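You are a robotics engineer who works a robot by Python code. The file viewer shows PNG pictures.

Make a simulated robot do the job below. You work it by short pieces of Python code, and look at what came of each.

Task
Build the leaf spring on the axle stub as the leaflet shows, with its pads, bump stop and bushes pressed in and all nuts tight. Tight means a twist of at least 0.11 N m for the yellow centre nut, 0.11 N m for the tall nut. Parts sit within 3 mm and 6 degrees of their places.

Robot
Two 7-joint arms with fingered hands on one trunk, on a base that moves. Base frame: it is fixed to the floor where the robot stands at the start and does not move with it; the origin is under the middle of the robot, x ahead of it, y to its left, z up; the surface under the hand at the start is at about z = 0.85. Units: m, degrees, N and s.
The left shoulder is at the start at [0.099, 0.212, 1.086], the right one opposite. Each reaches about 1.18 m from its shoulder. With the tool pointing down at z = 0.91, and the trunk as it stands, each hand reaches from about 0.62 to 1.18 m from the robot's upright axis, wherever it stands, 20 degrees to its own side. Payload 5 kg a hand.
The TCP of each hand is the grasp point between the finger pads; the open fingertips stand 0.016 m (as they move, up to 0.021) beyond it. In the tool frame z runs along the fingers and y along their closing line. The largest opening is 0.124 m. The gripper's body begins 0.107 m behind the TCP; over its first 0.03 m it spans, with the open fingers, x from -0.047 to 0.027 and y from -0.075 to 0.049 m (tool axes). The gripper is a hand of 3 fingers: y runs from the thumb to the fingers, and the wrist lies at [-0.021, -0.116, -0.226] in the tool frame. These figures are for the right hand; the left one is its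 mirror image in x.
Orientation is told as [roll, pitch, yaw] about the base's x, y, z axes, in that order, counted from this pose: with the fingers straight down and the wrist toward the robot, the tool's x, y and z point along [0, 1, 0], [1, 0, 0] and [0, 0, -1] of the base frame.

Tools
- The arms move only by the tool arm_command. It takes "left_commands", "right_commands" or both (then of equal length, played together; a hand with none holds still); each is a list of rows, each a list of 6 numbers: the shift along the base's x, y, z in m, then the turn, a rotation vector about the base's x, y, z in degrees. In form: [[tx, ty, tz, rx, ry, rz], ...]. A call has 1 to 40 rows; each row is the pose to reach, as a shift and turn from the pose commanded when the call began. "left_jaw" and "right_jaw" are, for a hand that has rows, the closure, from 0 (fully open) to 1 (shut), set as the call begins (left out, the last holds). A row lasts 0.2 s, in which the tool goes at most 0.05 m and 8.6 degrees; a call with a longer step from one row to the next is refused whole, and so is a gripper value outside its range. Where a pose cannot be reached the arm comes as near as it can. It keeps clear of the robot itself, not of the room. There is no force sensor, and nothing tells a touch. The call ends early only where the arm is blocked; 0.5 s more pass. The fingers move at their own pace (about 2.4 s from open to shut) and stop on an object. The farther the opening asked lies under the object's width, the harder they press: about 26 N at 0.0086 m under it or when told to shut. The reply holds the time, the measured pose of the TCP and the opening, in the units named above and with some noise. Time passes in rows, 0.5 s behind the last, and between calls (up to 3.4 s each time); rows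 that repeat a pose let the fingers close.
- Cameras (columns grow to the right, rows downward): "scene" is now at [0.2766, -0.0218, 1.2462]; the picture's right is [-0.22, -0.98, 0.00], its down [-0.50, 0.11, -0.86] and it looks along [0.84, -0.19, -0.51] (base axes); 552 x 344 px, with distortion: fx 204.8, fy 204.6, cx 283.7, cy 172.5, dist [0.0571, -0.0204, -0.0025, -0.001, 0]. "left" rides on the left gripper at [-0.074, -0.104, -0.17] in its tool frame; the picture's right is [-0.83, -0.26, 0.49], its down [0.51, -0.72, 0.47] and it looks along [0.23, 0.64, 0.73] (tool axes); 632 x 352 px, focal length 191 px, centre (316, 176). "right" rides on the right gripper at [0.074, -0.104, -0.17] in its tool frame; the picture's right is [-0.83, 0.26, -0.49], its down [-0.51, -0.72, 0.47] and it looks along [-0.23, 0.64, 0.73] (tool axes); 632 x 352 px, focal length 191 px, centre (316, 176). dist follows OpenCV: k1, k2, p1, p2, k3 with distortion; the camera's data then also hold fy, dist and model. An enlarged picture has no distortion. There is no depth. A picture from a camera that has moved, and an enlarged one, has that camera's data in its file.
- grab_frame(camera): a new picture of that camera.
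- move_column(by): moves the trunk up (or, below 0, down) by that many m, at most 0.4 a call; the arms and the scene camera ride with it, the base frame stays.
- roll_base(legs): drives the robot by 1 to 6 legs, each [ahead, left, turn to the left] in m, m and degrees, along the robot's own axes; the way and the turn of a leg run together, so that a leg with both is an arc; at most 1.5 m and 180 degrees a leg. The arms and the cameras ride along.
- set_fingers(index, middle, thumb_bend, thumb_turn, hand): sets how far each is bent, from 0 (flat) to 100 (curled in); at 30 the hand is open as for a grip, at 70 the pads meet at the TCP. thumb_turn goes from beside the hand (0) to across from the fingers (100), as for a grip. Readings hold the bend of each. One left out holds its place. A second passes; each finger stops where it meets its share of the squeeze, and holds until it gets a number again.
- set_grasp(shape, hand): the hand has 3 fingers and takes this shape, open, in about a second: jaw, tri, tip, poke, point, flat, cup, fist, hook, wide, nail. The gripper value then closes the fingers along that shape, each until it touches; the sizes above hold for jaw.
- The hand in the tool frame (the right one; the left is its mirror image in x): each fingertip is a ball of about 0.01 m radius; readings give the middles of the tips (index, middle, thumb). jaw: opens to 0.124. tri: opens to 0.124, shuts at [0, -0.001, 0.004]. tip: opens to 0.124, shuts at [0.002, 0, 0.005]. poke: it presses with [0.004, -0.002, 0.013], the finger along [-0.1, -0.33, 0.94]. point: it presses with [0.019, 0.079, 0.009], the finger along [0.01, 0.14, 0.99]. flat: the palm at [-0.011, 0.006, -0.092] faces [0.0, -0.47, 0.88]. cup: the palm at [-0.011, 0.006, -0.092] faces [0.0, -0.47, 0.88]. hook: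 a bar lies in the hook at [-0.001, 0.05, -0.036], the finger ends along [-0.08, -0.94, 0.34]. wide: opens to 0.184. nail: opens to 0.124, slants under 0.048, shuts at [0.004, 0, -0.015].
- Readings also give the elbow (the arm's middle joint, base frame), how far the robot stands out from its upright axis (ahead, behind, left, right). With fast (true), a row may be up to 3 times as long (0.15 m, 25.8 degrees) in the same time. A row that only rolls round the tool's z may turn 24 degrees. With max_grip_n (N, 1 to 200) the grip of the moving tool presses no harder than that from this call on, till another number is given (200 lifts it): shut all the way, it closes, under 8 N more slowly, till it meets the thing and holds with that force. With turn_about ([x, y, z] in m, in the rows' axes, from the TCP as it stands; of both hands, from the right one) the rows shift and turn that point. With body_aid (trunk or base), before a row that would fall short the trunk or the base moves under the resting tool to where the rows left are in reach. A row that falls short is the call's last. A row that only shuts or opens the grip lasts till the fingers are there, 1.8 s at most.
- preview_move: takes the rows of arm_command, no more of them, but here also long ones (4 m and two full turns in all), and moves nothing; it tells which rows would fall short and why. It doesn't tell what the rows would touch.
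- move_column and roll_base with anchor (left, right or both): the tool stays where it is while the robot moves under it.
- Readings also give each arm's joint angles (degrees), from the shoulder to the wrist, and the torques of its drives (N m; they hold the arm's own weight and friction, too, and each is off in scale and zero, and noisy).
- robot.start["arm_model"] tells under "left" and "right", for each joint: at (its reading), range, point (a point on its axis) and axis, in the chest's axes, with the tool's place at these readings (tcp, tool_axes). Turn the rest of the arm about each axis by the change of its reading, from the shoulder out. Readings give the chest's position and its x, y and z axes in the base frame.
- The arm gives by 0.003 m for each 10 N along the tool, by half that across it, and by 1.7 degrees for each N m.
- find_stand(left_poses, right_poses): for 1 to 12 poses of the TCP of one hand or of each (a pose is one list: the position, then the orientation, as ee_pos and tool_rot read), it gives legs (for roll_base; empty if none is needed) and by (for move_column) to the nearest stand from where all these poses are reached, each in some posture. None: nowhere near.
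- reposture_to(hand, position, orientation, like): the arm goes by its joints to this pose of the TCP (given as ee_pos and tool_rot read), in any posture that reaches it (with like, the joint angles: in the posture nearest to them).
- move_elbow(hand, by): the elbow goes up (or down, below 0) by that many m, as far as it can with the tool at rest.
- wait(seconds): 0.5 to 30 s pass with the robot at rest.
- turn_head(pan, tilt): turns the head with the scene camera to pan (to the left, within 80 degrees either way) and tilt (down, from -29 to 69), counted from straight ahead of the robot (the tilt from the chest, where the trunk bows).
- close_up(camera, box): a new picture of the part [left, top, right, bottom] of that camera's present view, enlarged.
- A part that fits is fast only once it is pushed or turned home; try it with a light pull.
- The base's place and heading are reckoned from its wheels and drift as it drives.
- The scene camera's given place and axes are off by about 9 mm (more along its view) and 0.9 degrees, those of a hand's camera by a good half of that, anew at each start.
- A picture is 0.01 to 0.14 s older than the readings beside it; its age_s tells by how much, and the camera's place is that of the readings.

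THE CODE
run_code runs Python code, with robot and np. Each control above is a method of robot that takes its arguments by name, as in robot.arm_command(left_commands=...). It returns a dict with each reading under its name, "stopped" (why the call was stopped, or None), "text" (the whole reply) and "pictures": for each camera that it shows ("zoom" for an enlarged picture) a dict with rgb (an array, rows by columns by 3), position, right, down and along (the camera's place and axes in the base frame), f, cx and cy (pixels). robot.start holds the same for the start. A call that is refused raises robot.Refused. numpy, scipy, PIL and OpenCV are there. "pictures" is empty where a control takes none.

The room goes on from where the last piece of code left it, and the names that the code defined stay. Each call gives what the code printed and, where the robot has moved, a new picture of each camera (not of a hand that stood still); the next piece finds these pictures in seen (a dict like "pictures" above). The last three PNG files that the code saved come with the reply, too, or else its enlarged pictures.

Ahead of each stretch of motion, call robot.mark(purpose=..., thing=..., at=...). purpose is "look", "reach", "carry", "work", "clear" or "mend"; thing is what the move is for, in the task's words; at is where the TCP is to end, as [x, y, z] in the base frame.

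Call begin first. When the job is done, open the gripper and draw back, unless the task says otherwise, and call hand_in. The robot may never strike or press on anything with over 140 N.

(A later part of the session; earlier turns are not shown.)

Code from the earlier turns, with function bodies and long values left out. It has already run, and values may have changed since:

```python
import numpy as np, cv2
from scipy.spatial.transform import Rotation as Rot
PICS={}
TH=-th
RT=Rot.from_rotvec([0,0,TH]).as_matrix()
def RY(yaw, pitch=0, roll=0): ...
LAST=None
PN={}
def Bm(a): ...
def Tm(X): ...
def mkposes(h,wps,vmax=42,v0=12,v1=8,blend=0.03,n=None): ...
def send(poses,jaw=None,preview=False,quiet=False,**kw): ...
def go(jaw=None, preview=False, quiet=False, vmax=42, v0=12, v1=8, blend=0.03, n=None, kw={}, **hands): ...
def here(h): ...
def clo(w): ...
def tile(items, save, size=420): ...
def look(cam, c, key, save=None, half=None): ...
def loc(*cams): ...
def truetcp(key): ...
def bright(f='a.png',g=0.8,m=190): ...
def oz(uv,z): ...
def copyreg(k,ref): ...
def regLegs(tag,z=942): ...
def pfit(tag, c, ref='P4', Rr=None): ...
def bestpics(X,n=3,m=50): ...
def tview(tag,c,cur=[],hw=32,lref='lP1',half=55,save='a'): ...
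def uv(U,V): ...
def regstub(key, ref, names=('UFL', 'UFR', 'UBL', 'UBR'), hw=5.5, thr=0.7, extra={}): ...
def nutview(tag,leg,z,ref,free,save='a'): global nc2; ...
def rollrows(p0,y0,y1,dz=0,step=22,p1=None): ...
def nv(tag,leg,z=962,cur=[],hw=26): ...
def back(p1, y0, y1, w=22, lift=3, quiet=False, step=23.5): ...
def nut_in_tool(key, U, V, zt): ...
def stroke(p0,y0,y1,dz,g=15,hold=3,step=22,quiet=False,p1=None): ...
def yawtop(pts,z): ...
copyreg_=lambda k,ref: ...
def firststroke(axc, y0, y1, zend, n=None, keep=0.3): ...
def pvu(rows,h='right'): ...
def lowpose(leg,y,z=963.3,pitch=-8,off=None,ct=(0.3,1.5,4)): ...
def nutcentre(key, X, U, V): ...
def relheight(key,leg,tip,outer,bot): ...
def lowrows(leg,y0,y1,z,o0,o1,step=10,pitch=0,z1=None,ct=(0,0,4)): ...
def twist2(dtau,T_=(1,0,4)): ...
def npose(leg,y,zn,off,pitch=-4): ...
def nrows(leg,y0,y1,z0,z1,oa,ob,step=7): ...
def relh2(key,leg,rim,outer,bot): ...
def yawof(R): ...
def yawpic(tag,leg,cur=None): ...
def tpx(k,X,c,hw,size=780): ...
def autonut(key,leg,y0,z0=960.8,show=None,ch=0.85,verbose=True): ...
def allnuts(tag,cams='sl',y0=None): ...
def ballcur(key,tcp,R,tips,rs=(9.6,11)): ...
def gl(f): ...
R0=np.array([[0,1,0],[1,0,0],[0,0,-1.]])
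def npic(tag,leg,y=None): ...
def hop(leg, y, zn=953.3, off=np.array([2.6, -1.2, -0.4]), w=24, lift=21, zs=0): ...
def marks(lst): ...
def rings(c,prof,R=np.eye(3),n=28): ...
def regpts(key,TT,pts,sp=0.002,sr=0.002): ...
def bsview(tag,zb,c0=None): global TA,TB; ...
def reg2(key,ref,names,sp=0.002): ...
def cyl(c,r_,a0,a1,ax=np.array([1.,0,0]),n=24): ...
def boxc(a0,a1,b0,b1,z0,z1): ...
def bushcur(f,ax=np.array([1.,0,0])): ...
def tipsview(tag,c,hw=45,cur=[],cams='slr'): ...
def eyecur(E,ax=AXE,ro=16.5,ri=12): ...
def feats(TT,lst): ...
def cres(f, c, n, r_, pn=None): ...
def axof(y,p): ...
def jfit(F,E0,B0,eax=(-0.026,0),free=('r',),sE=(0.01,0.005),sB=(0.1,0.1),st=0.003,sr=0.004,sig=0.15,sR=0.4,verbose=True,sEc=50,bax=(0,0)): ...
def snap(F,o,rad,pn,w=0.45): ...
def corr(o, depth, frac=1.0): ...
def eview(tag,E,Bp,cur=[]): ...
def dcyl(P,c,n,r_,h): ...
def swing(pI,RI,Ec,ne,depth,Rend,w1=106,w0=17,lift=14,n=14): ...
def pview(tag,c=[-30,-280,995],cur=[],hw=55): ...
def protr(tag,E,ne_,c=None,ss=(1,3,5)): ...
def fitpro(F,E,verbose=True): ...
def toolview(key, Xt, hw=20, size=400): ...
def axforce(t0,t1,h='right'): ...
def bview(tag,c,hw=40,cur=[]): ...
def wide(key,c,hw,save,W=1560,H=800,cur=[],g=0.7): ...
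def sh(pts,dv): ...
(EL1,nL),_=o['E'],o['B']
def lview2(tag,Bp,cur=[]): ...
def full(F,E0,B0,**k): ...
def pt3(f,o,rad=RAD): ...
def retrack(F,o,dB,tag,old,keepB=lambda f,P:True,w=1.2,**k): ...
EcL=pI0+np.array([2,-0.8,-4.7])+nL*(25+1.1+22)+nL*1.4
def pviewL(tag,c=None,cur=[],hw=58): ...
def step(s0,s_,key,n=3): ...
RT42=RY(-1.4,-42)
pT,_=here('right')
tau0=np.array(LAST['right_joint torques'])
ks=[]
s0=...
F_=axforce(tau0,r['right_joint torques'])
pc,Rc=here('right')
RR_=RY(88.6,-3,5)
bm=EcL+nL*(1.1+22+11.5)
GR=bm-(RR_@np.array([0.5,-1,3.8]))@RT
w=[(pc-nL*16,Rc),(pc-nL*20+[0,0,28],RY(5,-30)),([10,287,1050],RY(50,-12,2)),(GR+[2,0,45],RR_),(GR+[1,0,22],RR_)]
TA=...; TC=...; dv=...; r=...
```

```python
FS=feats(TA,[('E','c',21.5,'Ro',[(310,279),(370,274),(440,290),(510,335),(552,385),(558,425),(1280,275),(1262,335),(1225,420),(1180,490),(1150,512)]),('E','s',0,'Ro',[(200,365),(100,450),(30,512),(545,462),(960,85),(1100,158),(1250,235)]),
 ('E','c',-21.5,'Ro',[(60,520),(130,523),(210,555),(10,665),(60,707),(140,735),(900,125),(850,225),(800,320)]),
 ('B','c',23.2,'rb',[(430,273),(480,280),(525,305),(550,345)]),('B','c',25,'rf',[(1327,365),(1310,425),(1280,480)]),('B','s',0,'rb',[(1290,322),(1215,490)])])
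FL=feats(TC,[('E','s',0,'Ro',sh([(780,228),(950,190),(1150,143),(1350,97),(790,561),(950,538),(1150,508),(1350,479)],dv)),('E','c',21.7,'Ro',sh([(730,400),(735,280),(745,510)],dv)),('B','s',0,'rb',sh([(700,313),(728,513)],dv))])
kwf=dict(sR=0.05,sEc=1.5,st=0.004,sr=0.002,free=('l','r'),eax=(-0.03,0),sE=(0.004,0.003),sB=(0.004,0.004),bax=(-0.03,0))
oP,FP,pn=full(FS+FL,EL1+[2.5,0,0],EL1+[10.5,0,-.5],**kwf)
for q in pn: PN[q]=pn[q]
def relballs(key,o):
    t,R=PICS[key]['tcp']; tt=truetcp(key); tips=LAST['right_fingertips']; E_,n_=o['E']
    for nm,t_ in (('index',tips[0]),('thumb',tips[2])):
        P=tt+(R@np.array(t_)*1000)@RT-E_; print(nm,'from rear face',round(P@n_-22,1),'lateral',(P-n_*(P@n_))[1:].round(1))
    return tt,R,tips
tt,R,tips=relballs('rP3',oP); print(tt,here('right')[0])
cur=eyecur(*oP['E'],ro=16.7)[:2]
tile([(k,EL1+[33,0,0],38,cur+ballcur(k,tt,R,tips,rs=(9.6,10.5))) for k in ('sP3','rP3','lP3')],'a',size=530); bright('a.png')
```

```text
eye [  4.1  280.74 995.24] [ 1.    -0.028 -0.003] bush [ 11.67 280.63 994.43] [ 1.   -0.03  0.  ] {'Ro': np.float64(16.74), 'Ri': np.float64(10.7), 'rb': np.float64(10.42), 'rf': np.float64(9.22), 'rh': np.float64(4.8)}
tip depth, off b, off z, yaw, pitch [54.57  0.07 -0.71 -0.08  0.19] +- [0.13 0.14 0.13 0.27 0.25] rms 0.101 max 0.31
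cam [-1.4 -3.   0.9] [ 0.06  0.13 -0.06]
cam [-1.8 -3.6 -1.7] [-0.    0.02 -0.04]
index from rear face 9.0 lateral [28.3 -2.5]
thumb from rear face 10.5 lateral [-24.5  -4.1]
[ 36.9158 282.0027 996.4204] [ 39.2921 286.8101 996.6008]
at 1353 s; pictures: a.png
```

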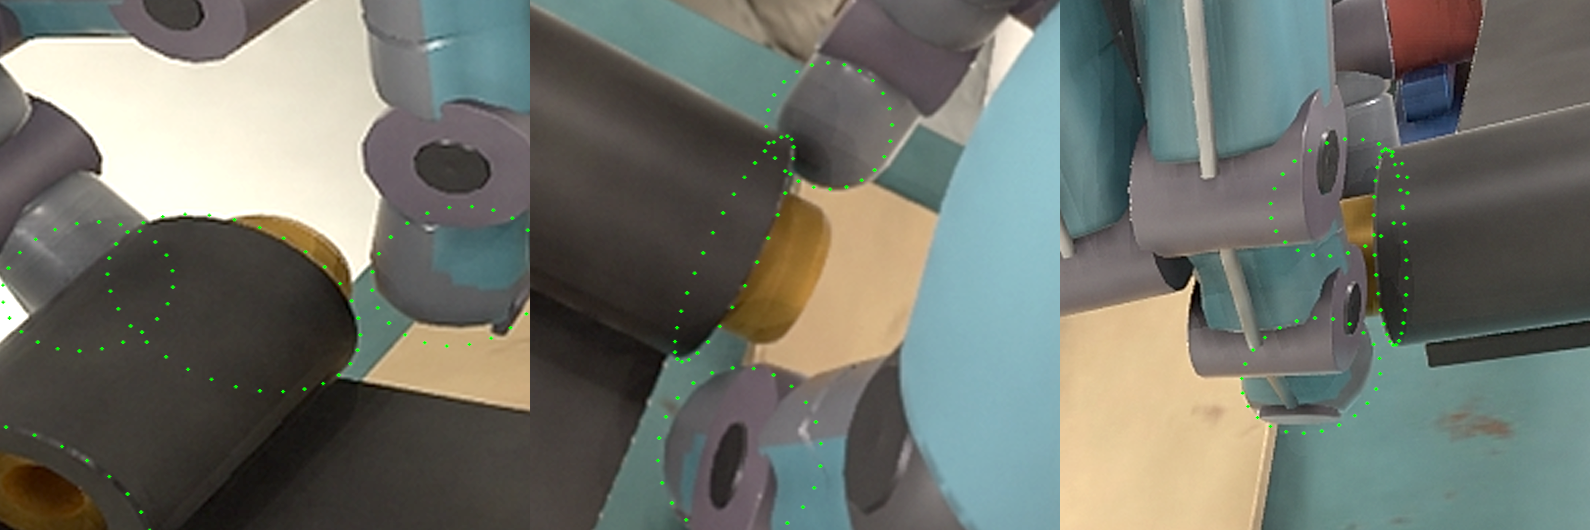

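```python
RR2=RY(87,-3,5); G3=GR+[-1.8,-0.8,0.8]
r=send({'right':[(Bm(G3),RR2)]},quiet=True)
r=send({'right':[(Bm(G3),RR2)]},jaw={'right':1.0},max_grip_n=4)
nL=axof(-0.028,0)
look('right',EL1+[30,0,0],'rS0',half=40); look('left',EL1+[25,0,0],'lS0',half=36); copyreg('lS0','lP3')
r=send({'right':[(Bm(G3+nL*x),RR2) for x in (1.5,4,7)]})
look('right',EL1+[30,0,0],'rS1',half=40); look('left',EL1+[25,0,0],'lS1',half=36); copyreg('lS1','lP3')
tile([(k,EL1+[33,0,0],28,[]) for k in ('rS0','rS1','lS1')],'a',size=530); bright('a.png')
```

```text
clock 1354.9 stopped None
right T [ 37.2 286.2 999. ] rpy [ 5.1 -2.8 87. ] w 0.0149 tip bend [62.0, 92.0, 66.0, 100.0] 
   tips [[0.0045, 0.0203, 0.0064], [-0.0114, -0.0045, -0.0557], [0.0004, -0.0208, 0.0052]] 
   q [129.0, 7.6, -75.7, 92.9, 98.8, -64.8, -0.7] tau [39.68, -1.18, 16.76, -0.61, 0.56, 1.35, 0.25] elbow [ 0.001 -0.265  1.101]
clock 1356.2 stopped None
right T [ 44.3 287.1 999.1] rpy [ 5.1 -2.8 87.1] w 0.009 tip bend [67.0, 96.0, 72.0, 100.0] 
   tips [[0.0025, 0.0141, 0.0033], [-0.012, -0.0031, -0.0633], [-0.0008, -0.0086, 0.0023]] 
   q [128.8, 7.4, -75.5, 91.8, 98.9, -65.1, -1.7] tau [39.58, -0.29, 17.48, -1.07, 0.32, 1.24, 0.05] elbow [ 0.005 -0.261  1.101]
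at 1357 s; pictures: scene, right, a.png
```

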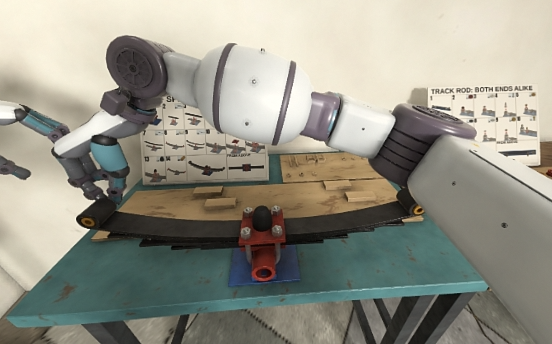

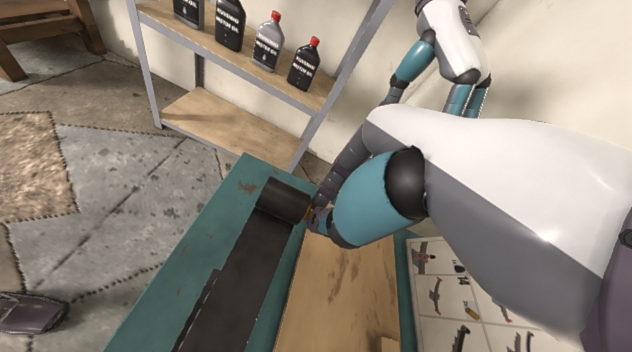

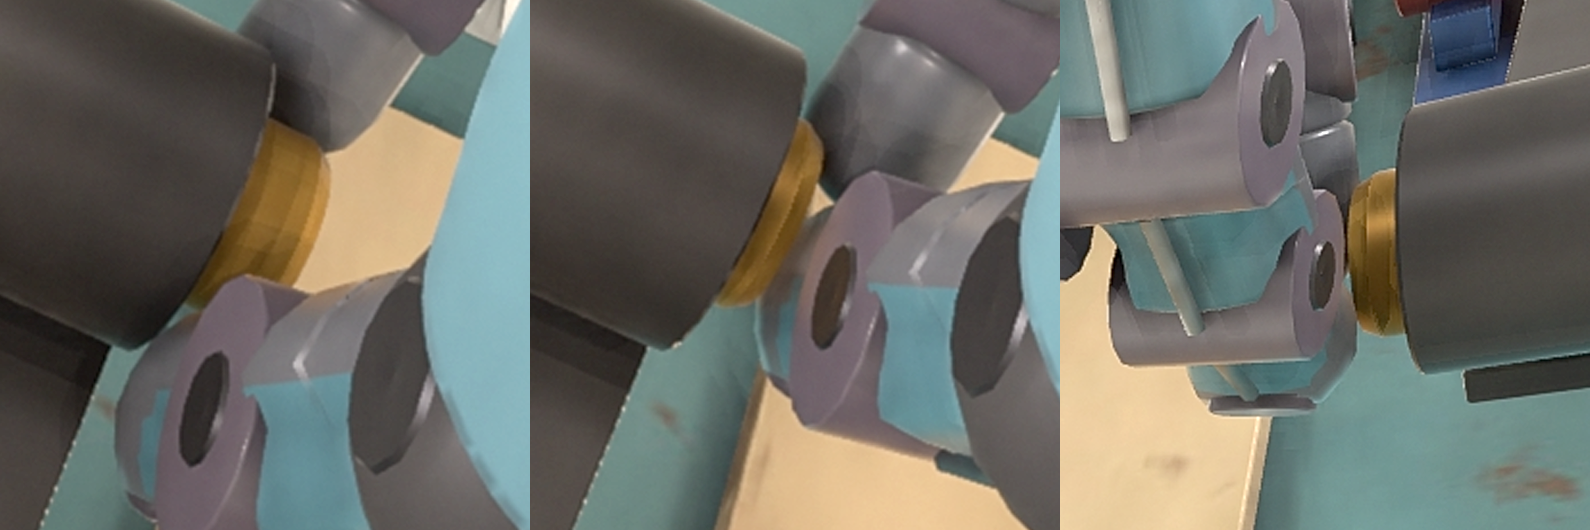

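```python
def tt_(k): 
    kk='r'+k[1:]; return Tm(PICS[kk]['tcp'][0])
for row_,nm in ((['sK3','sK4','sK5'],'a'),(['lK3','lK4','lK5'],'b'),(['rK3','rK4','rK5'],'c')):
    tile([(k,tt_(k)+[0,0,12],34,[]) for k in row_],nm,size=520); bright(nm+'.png',0.75)
for k in ('rK3','rK4','rK5'): print(k,tt_(k).round(1),(Rot.from_matrix(PICS[k]['tcp'][1]@R0.T).as_euler('xyz',degrees=True)-[0,0,np.degrees(TH)]).round(1))
```

```text
rK3 [ 26.   32.8 949.4] [  0.3  -4.  137.1]
rK4 [ 26.8  31.5 949.9] [ -0.1  -3.9 108.3]
rK5 [ 28.3  32.  950. ] [ -0.1  -4.  107.8]
at 1357 s; pictures: a.png, b.png, c.png
```

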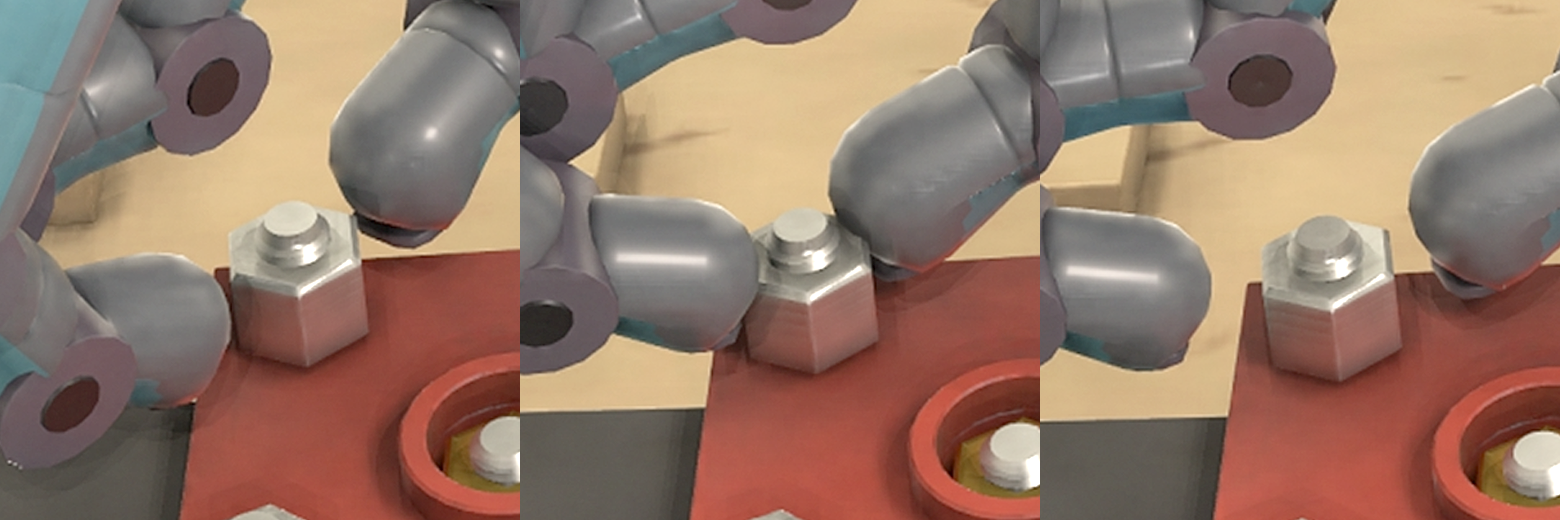

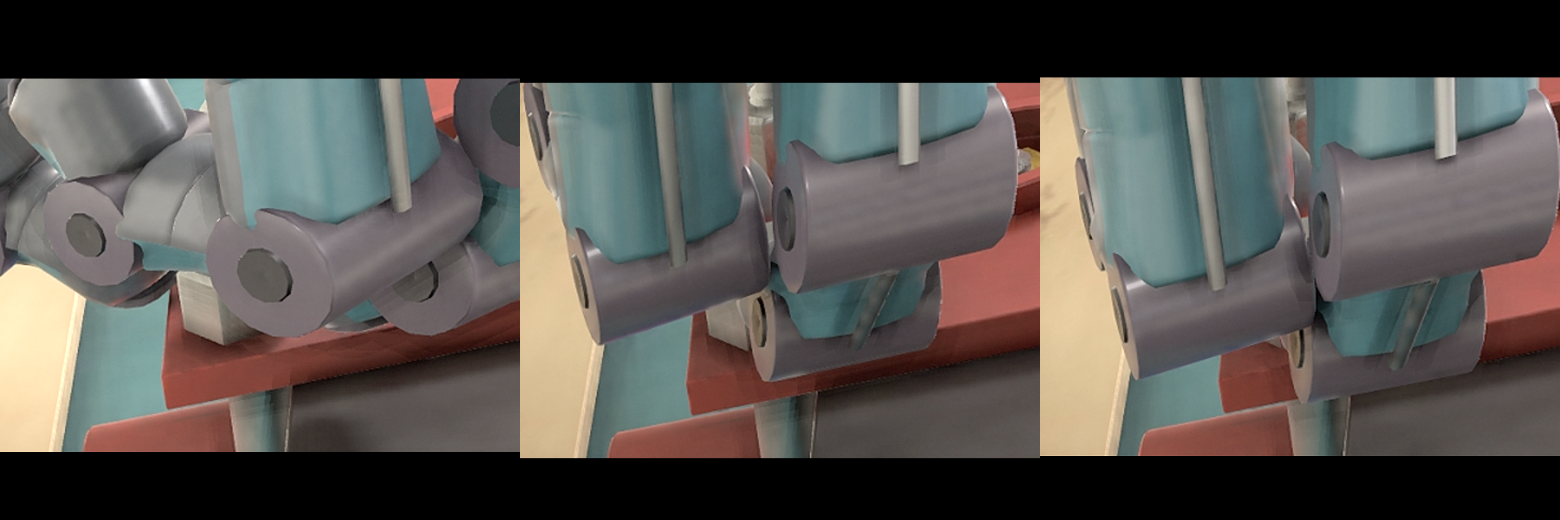

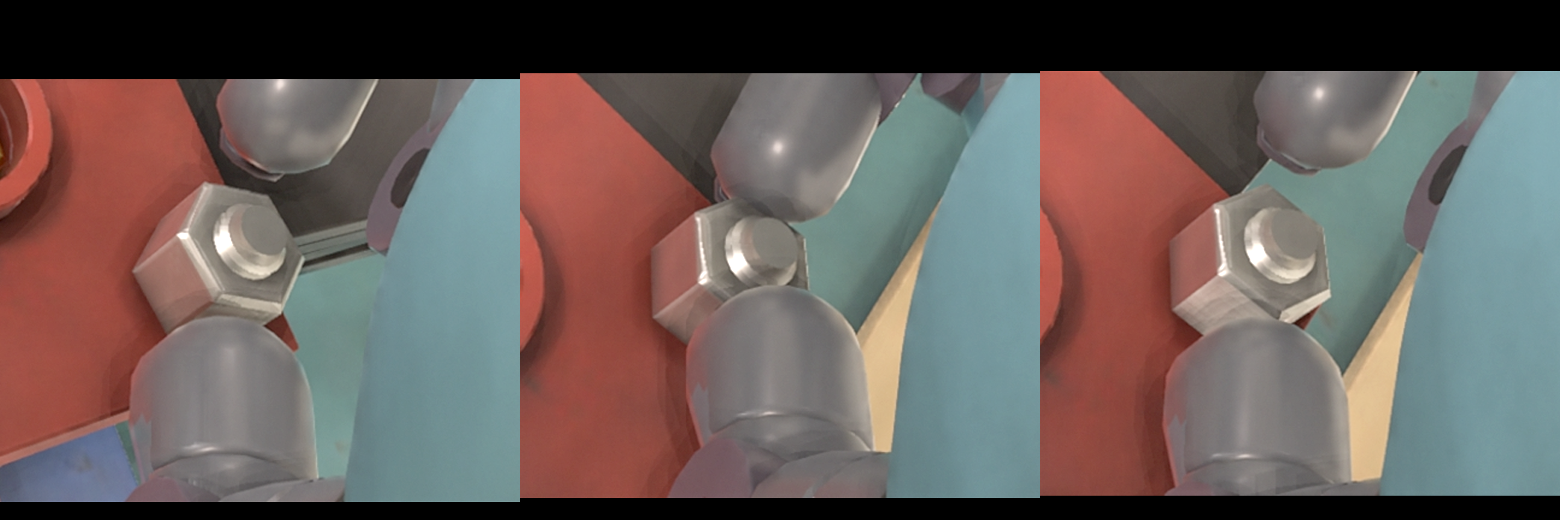

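```python
TI=np.array([-0.3,37.7,5.5]); R180=RY(178.4,33)
EcL2=EcL+nL*1.0+[0,-0.8,0.5]
ball=EcL2-nL*(22+9.3+4); PI_=ball-(R180@TI)@RT; print(PI_.round(1),(R180.T@RT).round(2))
pc,Rc=here('right')
w=[(pc+nL*8+[0,0,14],Rc),([40,287,1050],RY(110,4,3)),(PI_+[-8,0,48],RY(170,28)),(PI_+[-8,0,14],R180),(PI_,R180)]
rows_=mkposes('right',[(Bm(p),R) for p,R in w],25,6,5,0.012)
pvu(rows_)
for p,R in rows_:
    out=[]
    for t_,r_ in ((TI,9.6),([0,-39.7,3.2],11)):
        P=Tm(p)+(R@np.array(t_))@RT; out+=[dcyl(P,EcL2,nL,16.7,22)-r_,dcyl(P,EcL2+3.5*nL,nL,10.4,25)-r_]
    print(Tm(p).round(0),np.round(out,1))
```

```text
[  -1.8  285.8 1018.5] [[-0.03 -1.   -0.  ]
 [-0.84  0.02 -0.54]
 [ 0.54 -0.02 -0.84]]
26 every row is in reach
[  47.  286. 1002.] [21.4 22.8 18.2 20. ]
[  51.  286. 1012.] [25.7 26.7 22.8 23.8]
[  50.  286. 1019.] [25.1 27.4 26.1 27.5]
[  48.  286. 1026.] [25.2 28.9 29.7 31.4]
[  45.  286. 1034.] [26.7 31.6 34.  36.1]
[  43.  287. 1041.] [29.4 35.3 38.8 41.3]
[  41.  287. 1048.] [33.1 39.4 44.  46.9]
[  38.  287. 1051.] [34.1 40.4 46.3 49.4]
[  34.  287. 1052.] [33.4 39.7 47.1 50.4]
[  31.  287. 1053.] [32.5 38.8 47.8 51.3]
[  27.  287. 1054.] [31.7 38.  48.6 52.3]
[  24.  287. 1055.] [30.7 37.  49.3 53.3]
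[  20.  287. 1056.] [29.8 36.1 50.1 54.3]
[  17.  286. 1058.] [28.8 35.1 51.  55.4]
[  14.  286. 1059.] [27.9 34.2 51.9 56.6]
[  10.  286. 1060.] [27.1 33.4 52.9 57.8]
[   7.  286. 1061.] [26.7 33.  54.  59.2]
[   3.  286. 1062.] [26.8 33.1 55.2 60.7]
[  -0.  286. 1063.] [27.5 33.6 56.6 62.4]
[  -4.  286. 1064.] [28.6 34.6 58.2 64.2]
[  -7.  286. 1066.] [30.1 35.9 59.9 66.2]
[ -10.  286. 1063.] [28.1 33.6 58.  64.3]
[ -10.  286. 1048.] [16.8 21.  44.7 51. ]
[  -9.  286. 1034.] [11.1 12.2 31.4 37.7]
[  -4.  286. 1023.] [ 6.   6.5 20.7 26.8]
[  -2.  286. 1018.] [ 3.7  4.2 17.1 22.7]
at 1357 s; pictures: scene
```

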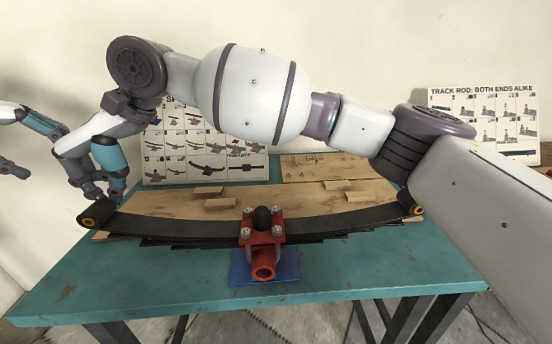

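```python
robot.mark(purpose='mend',thing='push the second orange bush through, to press it in from the other side',at=list(Bm(PI_+13*nL)))
r=send({'right':rows_},jaw={'right':clo(56)},max_grip_n=30)
TA,TC,dv=pviewL('P4',c=EL1+[-22,0,0],hw=42)
```

```text
clock 1362.5 stopped None
right T [  -1.1  287.  1020.1] rpy [  0.   33.  178.2] w 0.0523 tip bend [51.0, 93.0, 54.0, 100.0] 
   tips [[-0.0002, 0.0366, 0.0049], [-0.0132, -0.0041, -0.0568], [-0.0004, -0.0395, 0.0037]] 
   q [148.0, -8.1, -87.5, 84.5, 115.1, -91.1, -85.5] tau [34.47, 8.64, 15.66, -6.1, 0.38, -0.24, -0.07] elbow [-0.04  -0.13   1.252]
autoreg [('scene', 59)]
at 1362 s; pictures: scene, right, a.png, c.png
```

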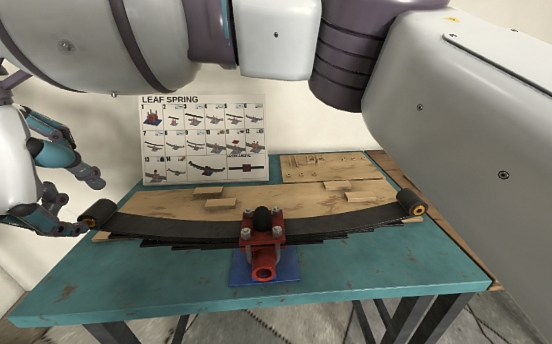

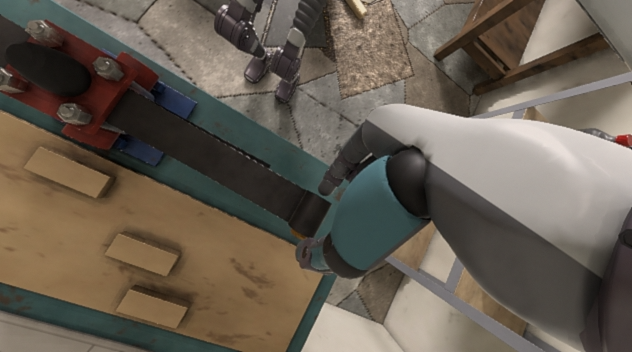

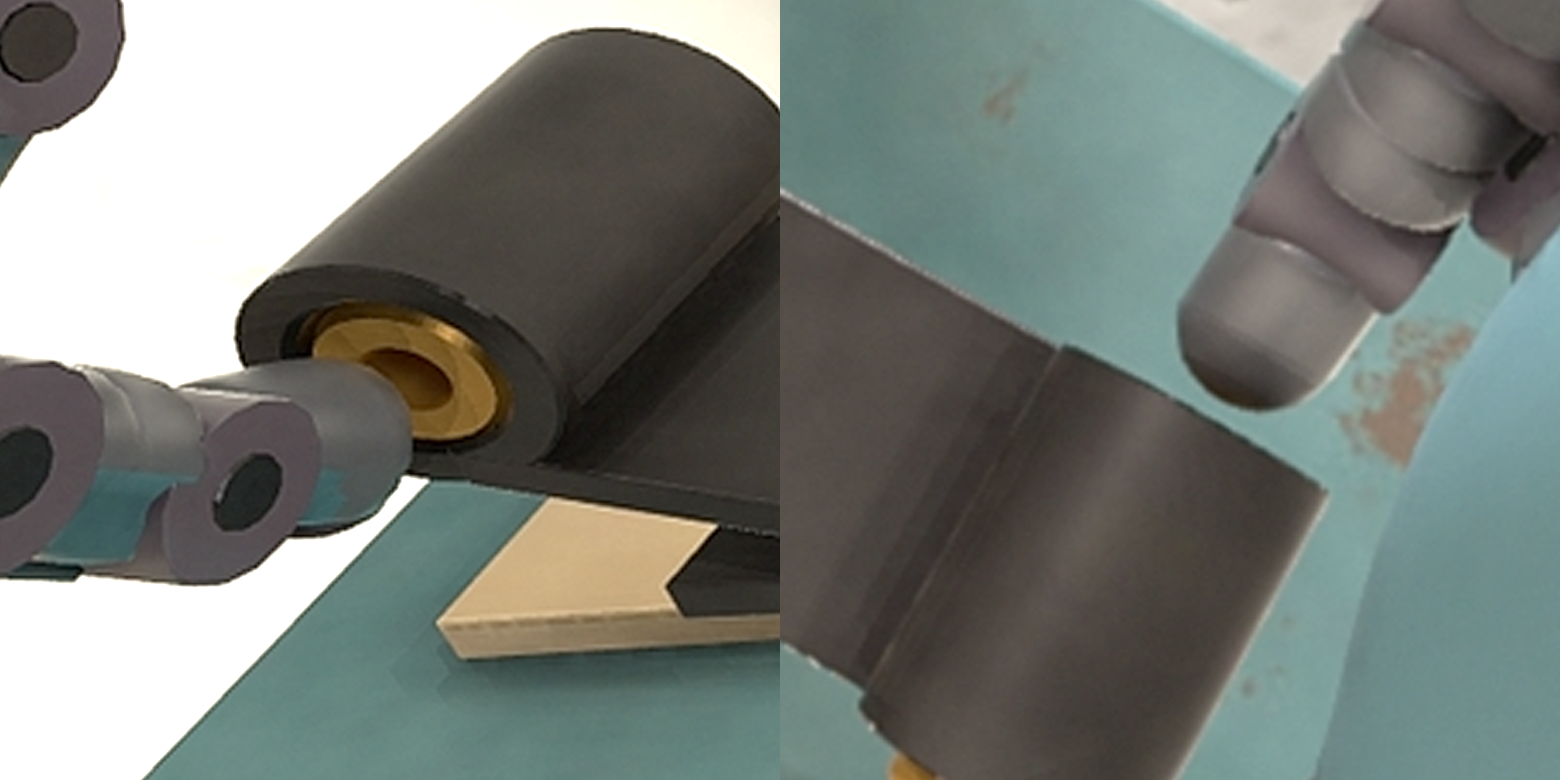

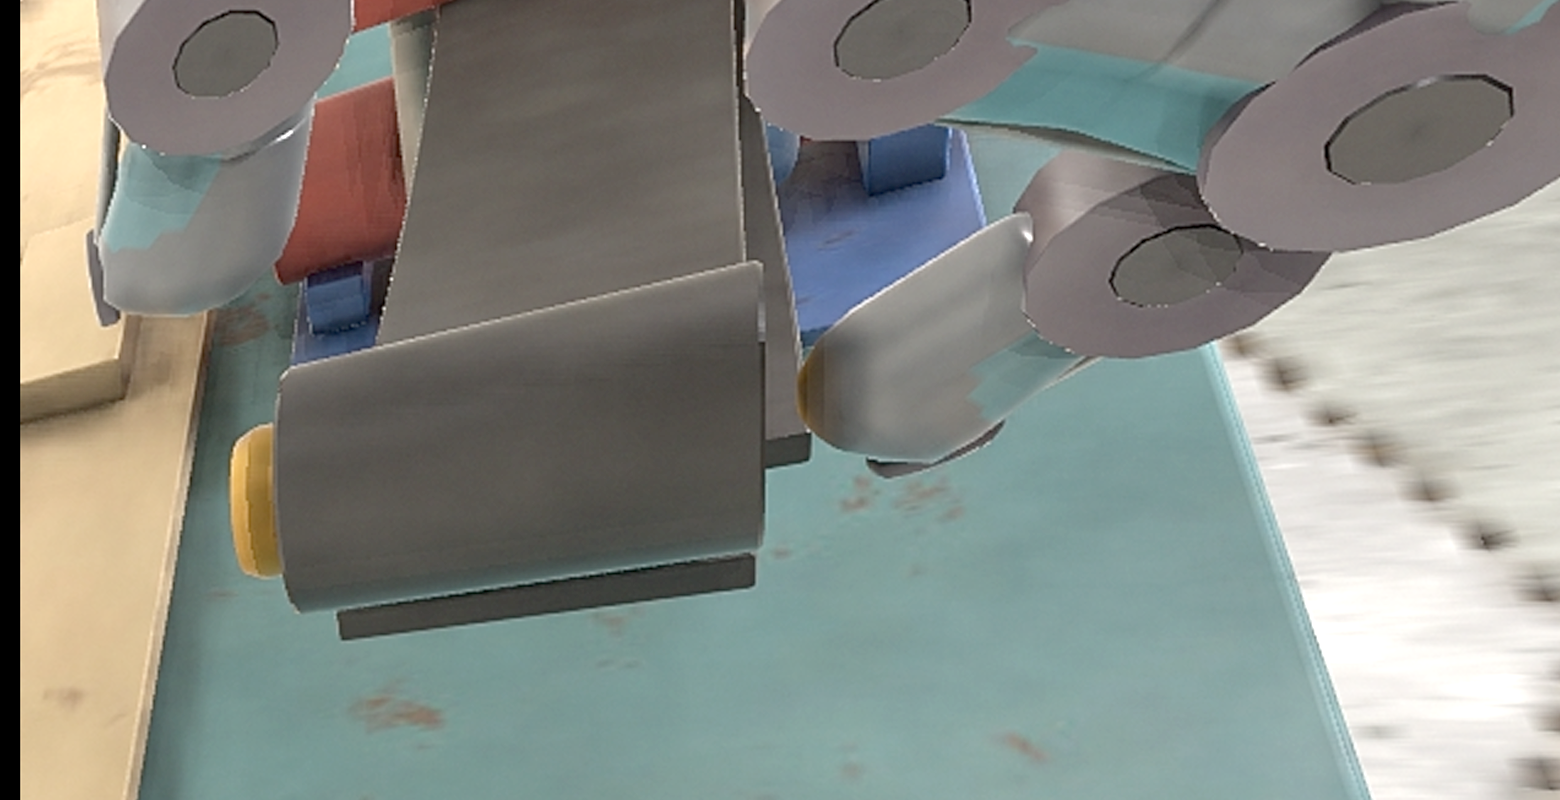

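```python
pc,Rc=here('right'); ball=pc+(Rc@TI)@RT; sh_=np.array([0,-1.0,-3.5]); R18=RY(178.4,18)
rows_=[]
for u,s_ in ((0.3,0),(0.7,0.5),(1,1.5),(1,4.5),(1,7.5)):
    R=RY(178.4,33-15*u); rows_.append((Bm(ball+sh_*u+nL*s_-(R@TI)@RT),R))
r=send({'right':rows_},quiet=True); tau0=np.array(r['right_joint torques']); print(tau0)
look('left',EL1+[-4,0,0],'lT0',half=42); copyreg('lT0','lP3'); look('right',EL1+[-20,0,0],'rT0',half=45)
wide('lT0',EL1+[0,0,0],52,'c',H=600); tile([('rT0',EL1+[-20,0,0],28,[])],'a',size=600); bright('a.png')
```

```text
[37.35  6.5  14.99 -4.38  0.48 -0.33  0.02]
at 1364 s; pictures: scene, right, c.png, a.png
```

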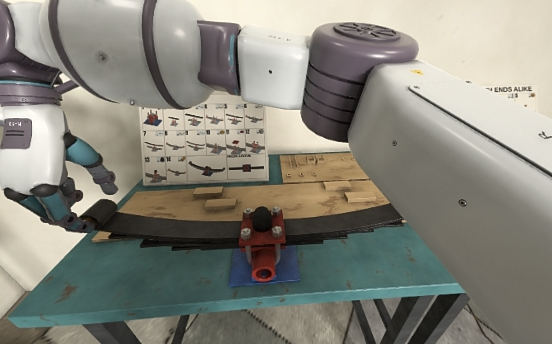

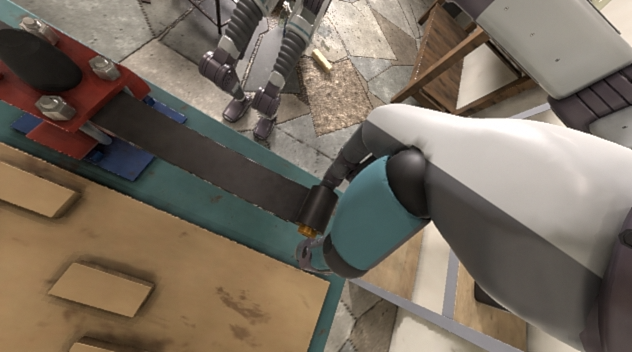

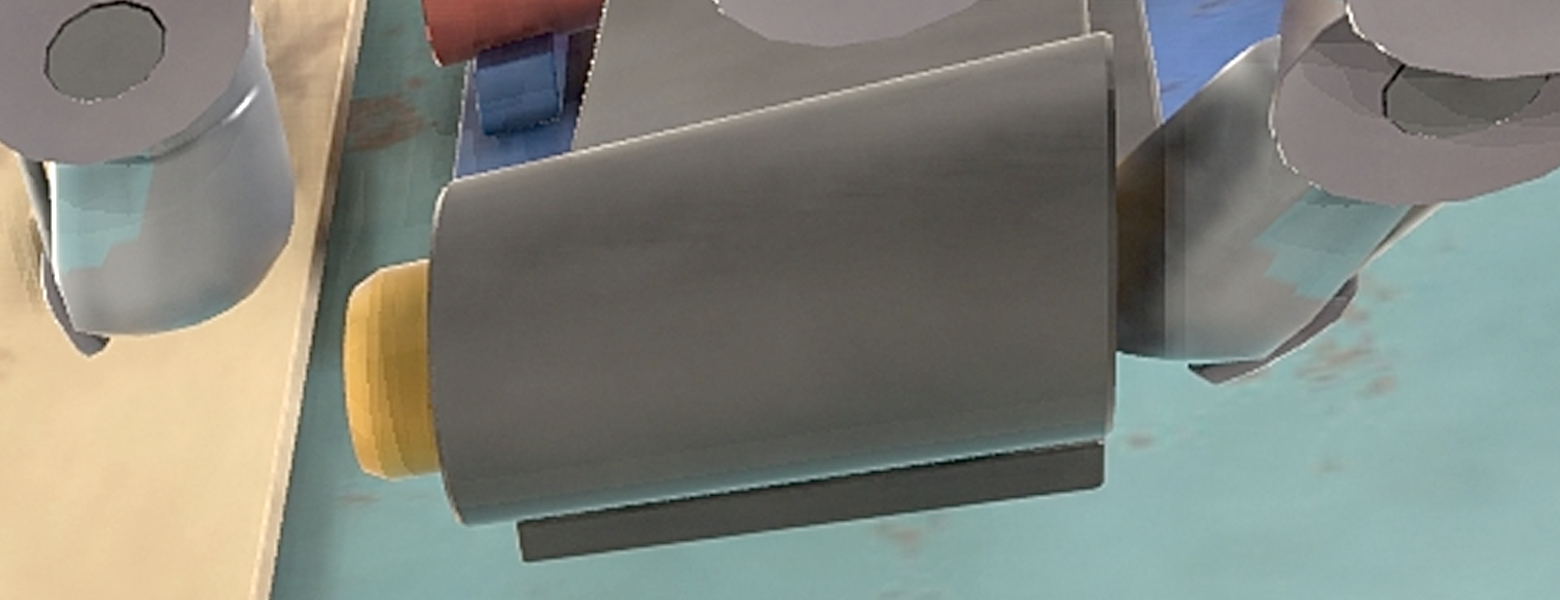

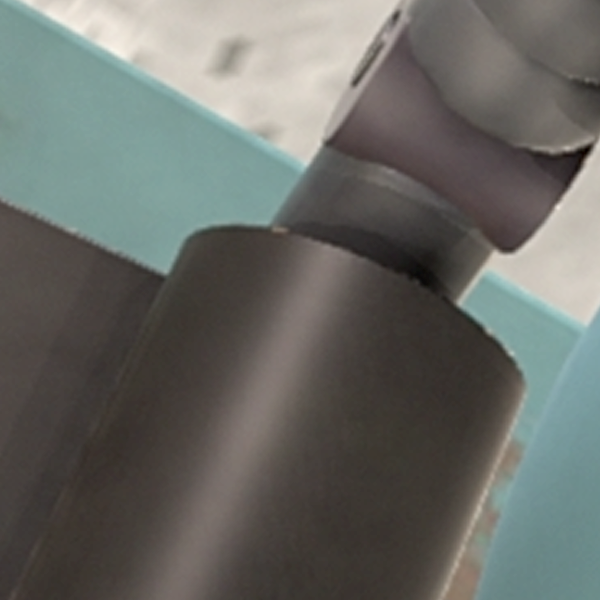

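```python
pc,_=here('right')
r=send({'right':[(Bm(pc+nL*x+np.array([0,-0.5,0.9])*u),R18) for x,u in ((1.5,0.8),(3.5,1),(5.2,1))]},quiet=True); print(axforce(tau0,r['right_joint torques']),r['right_joint torques'])
look('left',EL1+[-4,0,0],'lT1',half=42); copyreg('lT1','lP3')
wide('lT1',EL1+[0,0,0],52,'c',H=600)
```

```text
-0.279420651158345 [35.14, 5.38, 14.35, -4.74, 0.57, -0.29, -0.08]
at 1365 s; pictures: scene, right, c.png
```

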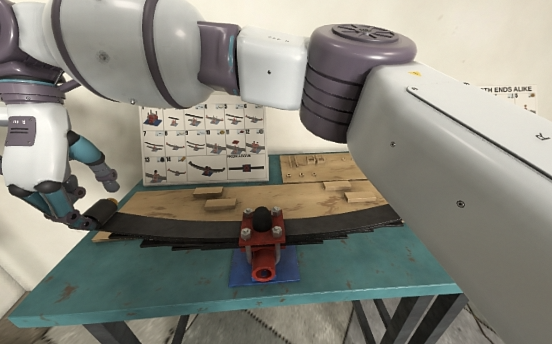

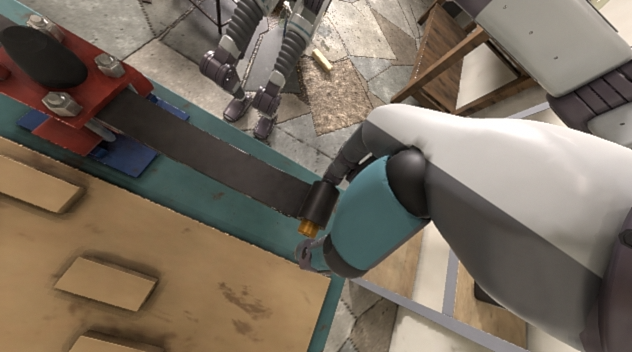

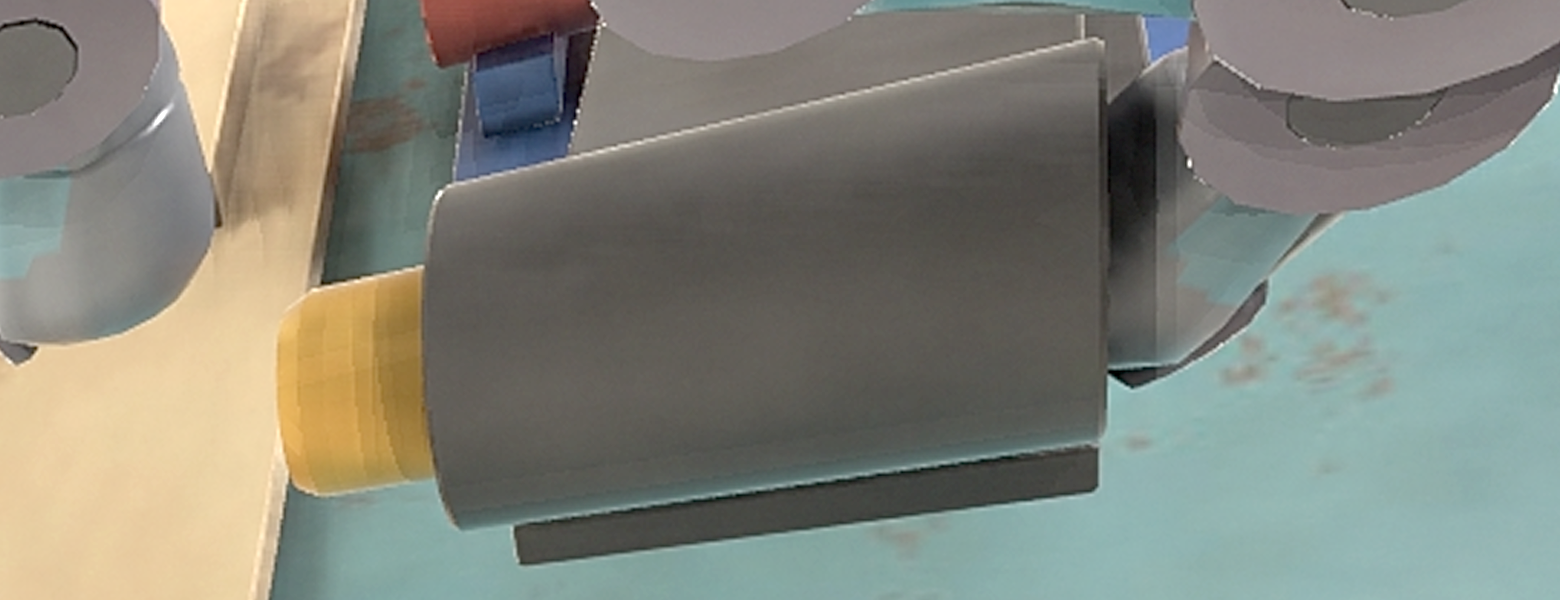

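```python
pc,Rc=here('right'); G4=G3+[1.2,0,0]
w=[(pc-nL*13+[0,0,3],Rc),(pc-nL*17+[0,0,36],RY(172,16)),([20,286,1050],RY(125,6,2)),(G4+[4,0,42],RR2),(G4+[2,0,22],RR2)]
rows_=mkposes('right',[(Bm(p),R) for p,R in w],25,6,6,0.012)
mn=99
for p,R in rows_[2:]:
    for t_,r_ in ((TI,9.6),([0,-39.7,3.2],11)):
        P=Tm(p)+(R@np.array(t_))@RT; mn=min(mn,dcyl(P,EcL2,nL,16.7,22)-r_,dcyl(P,EcL2+10*nL,nL,10.4,25)-r_)
print('min clearance',mn)
if pvu(rows_) and mn>2:
    r=send({'right':rows_},quiet=True)
    r=go(right=[(G4,RR2)],jaw={'right':clo(31)},vmax=6,v0=3,v1=4)
    loc('scene'); look('scene',EL1+[25,0,0],'sS2',half=28); look('right',EL1+[30,0,0],'rS2',half=45); look('left',EL1+[25,0,0],'lS2',half=36); copyreg('lS2','lP3')
    tile([(k,EL1+[33,0,0],32,[]) for k in ('sS2','rS2','lS2')],'a',size=530); bright('a.png')
```

```text
min clearance 10.573519705323934
25 every row is in reach
clock 1371.7 stopped None
right T [ 38.1 287.1 998.3] rpy [ 5.2 -2.7 86.8] w 0.0312 tip bend [64.0, 94.0, 60.0, 100.0] 
   tips [[0.0027, 0.02, 0.0047], [-0.0133, -0.004, -0.0579], [0.0009, -0.022, 0.0025]] 
   q [149.0, 8.4, -99.5, 92.6, 123.9, -44.7, -10.3] tau [37.68, 4.68, 16.4, -6.25, 0.35, 1.21, 0.02] elbow [-0.03  -0.27   1.254]
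autoreg [('scene', 47)]
at 1372 s; pictures: scene, right, a.png
```

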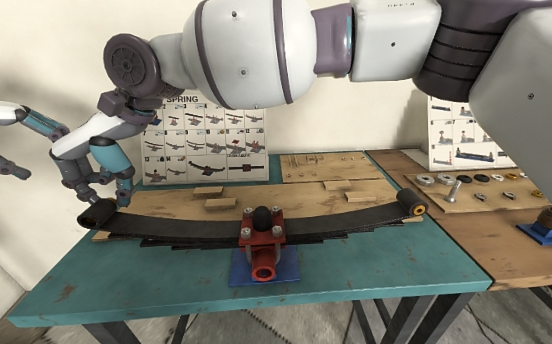

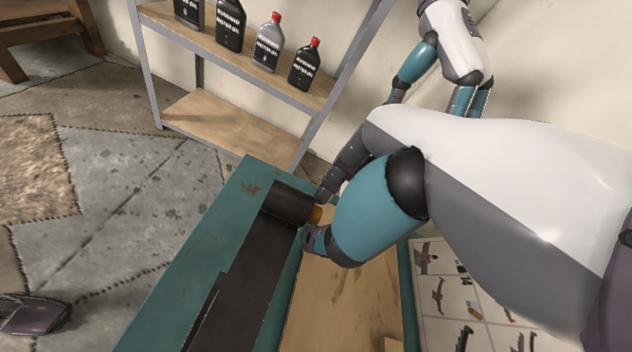

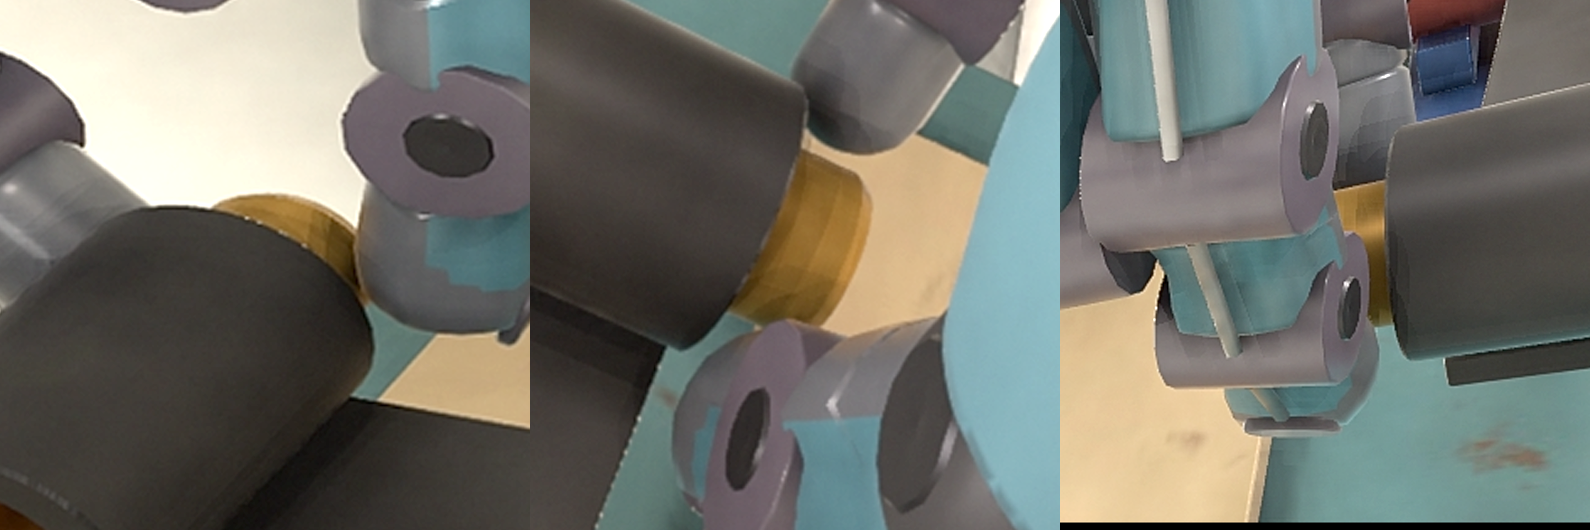

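```python
G5=G4+[-1.3,-0.6,0]
r=send({'right':[(Bm(G5),RR2)]},quiet=True)
r=send({'right':[(Bm(G5),RR2)]},jaw={'right':1.0},max_grip_n=3)
look('right',EL1+[30,0,0],'rS3',half=45)
r=send({'right':[(Bm(G5+nL*x),RR2) for x in (1.5,3.5,5)]})
look('right',EL1+[30,0,0],'rS4',half=45); look('left',EL1+[25,0,0],'lS4',half=36); copyreg('lS4','lP3')
tile([(k,EL1+[33,0,0],30,[]) for k in ('rS3','rS4','lS4')],'a',size=530); bright('a.png')
```

```text
clock 1373.8 stopped None
right T [ 37.3 287.  999.9] rpy [ 5.2 -2.7 86.8] w 0.0137 tip bend [63.0, 93.0, 65.0, 100.0] 
   tips [[0.0029, 0.0177, 0.0057], [-0.0117, -0.0028, -0.0583], [-0.0008, -0.0218, 0.0049]] 
   q [149.1, 8.4, -99.5, 92.8, 123.8, -44.6, -10.0] tau [37.2, 3.38, 15.65, -5.61, 0.5, 0.48, 0.06] elbow [-0.032 -0.271  1.253]
clock 1374.8 stopped None
right T [ 41.1 286.  998.8] rpy [ 5.5 -2.8 86.8] w 0.0132 tip bend [64.0, 96.0, 65.0, 100.0] 
   tips [[0.0023, 0.0171, 0.0063], [-0.0119, -0.0031, -0.0643], [0.0002, -0.0189, 0.0043]] 
   q [148.7, 8.4, -99.3, 92.2, 123.8, -45.0, -10.5] tau [37.03, 4.42, 16.05, -7.41, 0.23, 1.03, 0.03] elbow [-0.034 -0.27   1.251]
at 1375 s; pictures: scene, right, a.png
```

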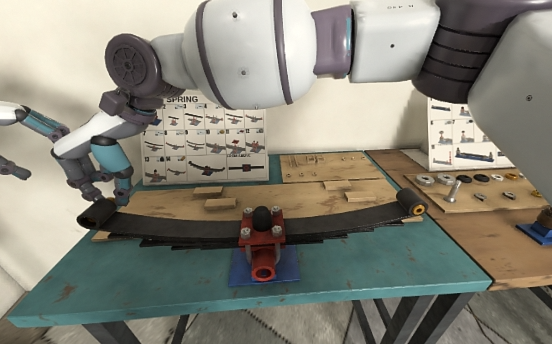

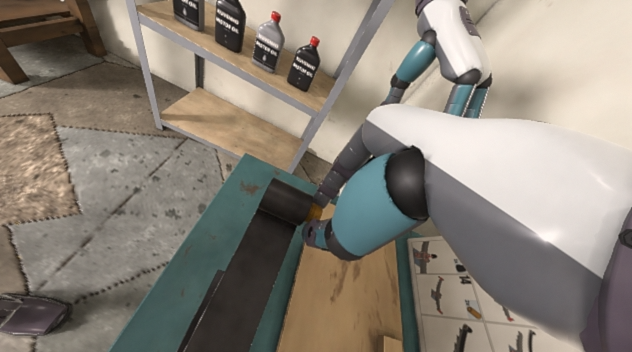

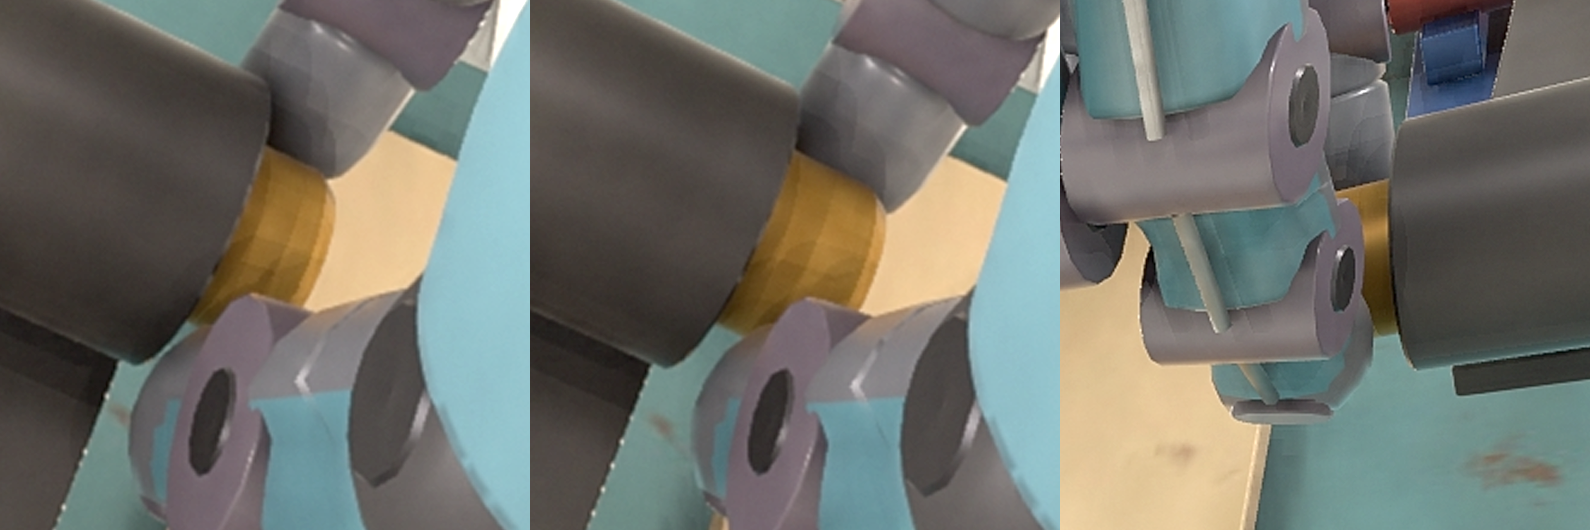

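```python
r=send({'right':[(Bm(G5+nL*x),RR2) for x in (8,11,14,16)]})
look('right',EL1+[35,0,0],'rS5',half=45)
ok=r['right_gripper_width']>0.0115
if ok:
    r=send({'right':[(Bm(G5+nL*x),RR2) for x in (16,16,13,8,4,2)]},jaw={'right':clo(29)})
look('right',EL1+[35,0,0],'rS6',half=45); look('left',EL1+[25,0,0],'lS6',half=36); copyreg('lS6','lP3')
tile([(k,EL1+[38,0,0],34,[]) for k in ('rS5','rS6','lS6')],'a',size=530); bright('a.png')
```

```text
clock 1375.8 stopped None
right T [ 54.9 286.4 997. ] rpy [ 5.5 -2.8 86.8] w 0.0131 tip bend [64.0, 97.0, 66.0, 100.0] 
   tips [[0.0023, 0.0171, 0.0063], [-0.0119, -0.0031, -0.0643], [-0.0007, -0.0195, 0.0041]] 
   q [147.7, 8.2, -98.8, 90.4, 123.9, -46.1, -11.9] tau [38.59, 5.38, 16.41, -6.74, 0.14, 0.96, 0.09] elbow [-0.028 -0.269  1.243]
clock 1378.5 stopped None
right T [ 38.3 287.4 997.5] rpy [ 5.3 -2.7 86.8] w 0.0259 tip bend [59.0, 93.0, 61.0, 100.0] 
   tips [[0.0022, 0.0245, 0.0067], [-0.0131, -0.0054, -0.0571], [0.0, -0.0251, 0.0044]] 
   q [148.9, 8.3, -99.6, 92.6, 123.7, -44.6, -10.2] tau [37.78, 6.31, 16.32, -6.1, 0.39, 1.19, 0.13] elbow [-0.035 -0.273  1.251]
at 1379 s; pictures: scene, right, a.png
```

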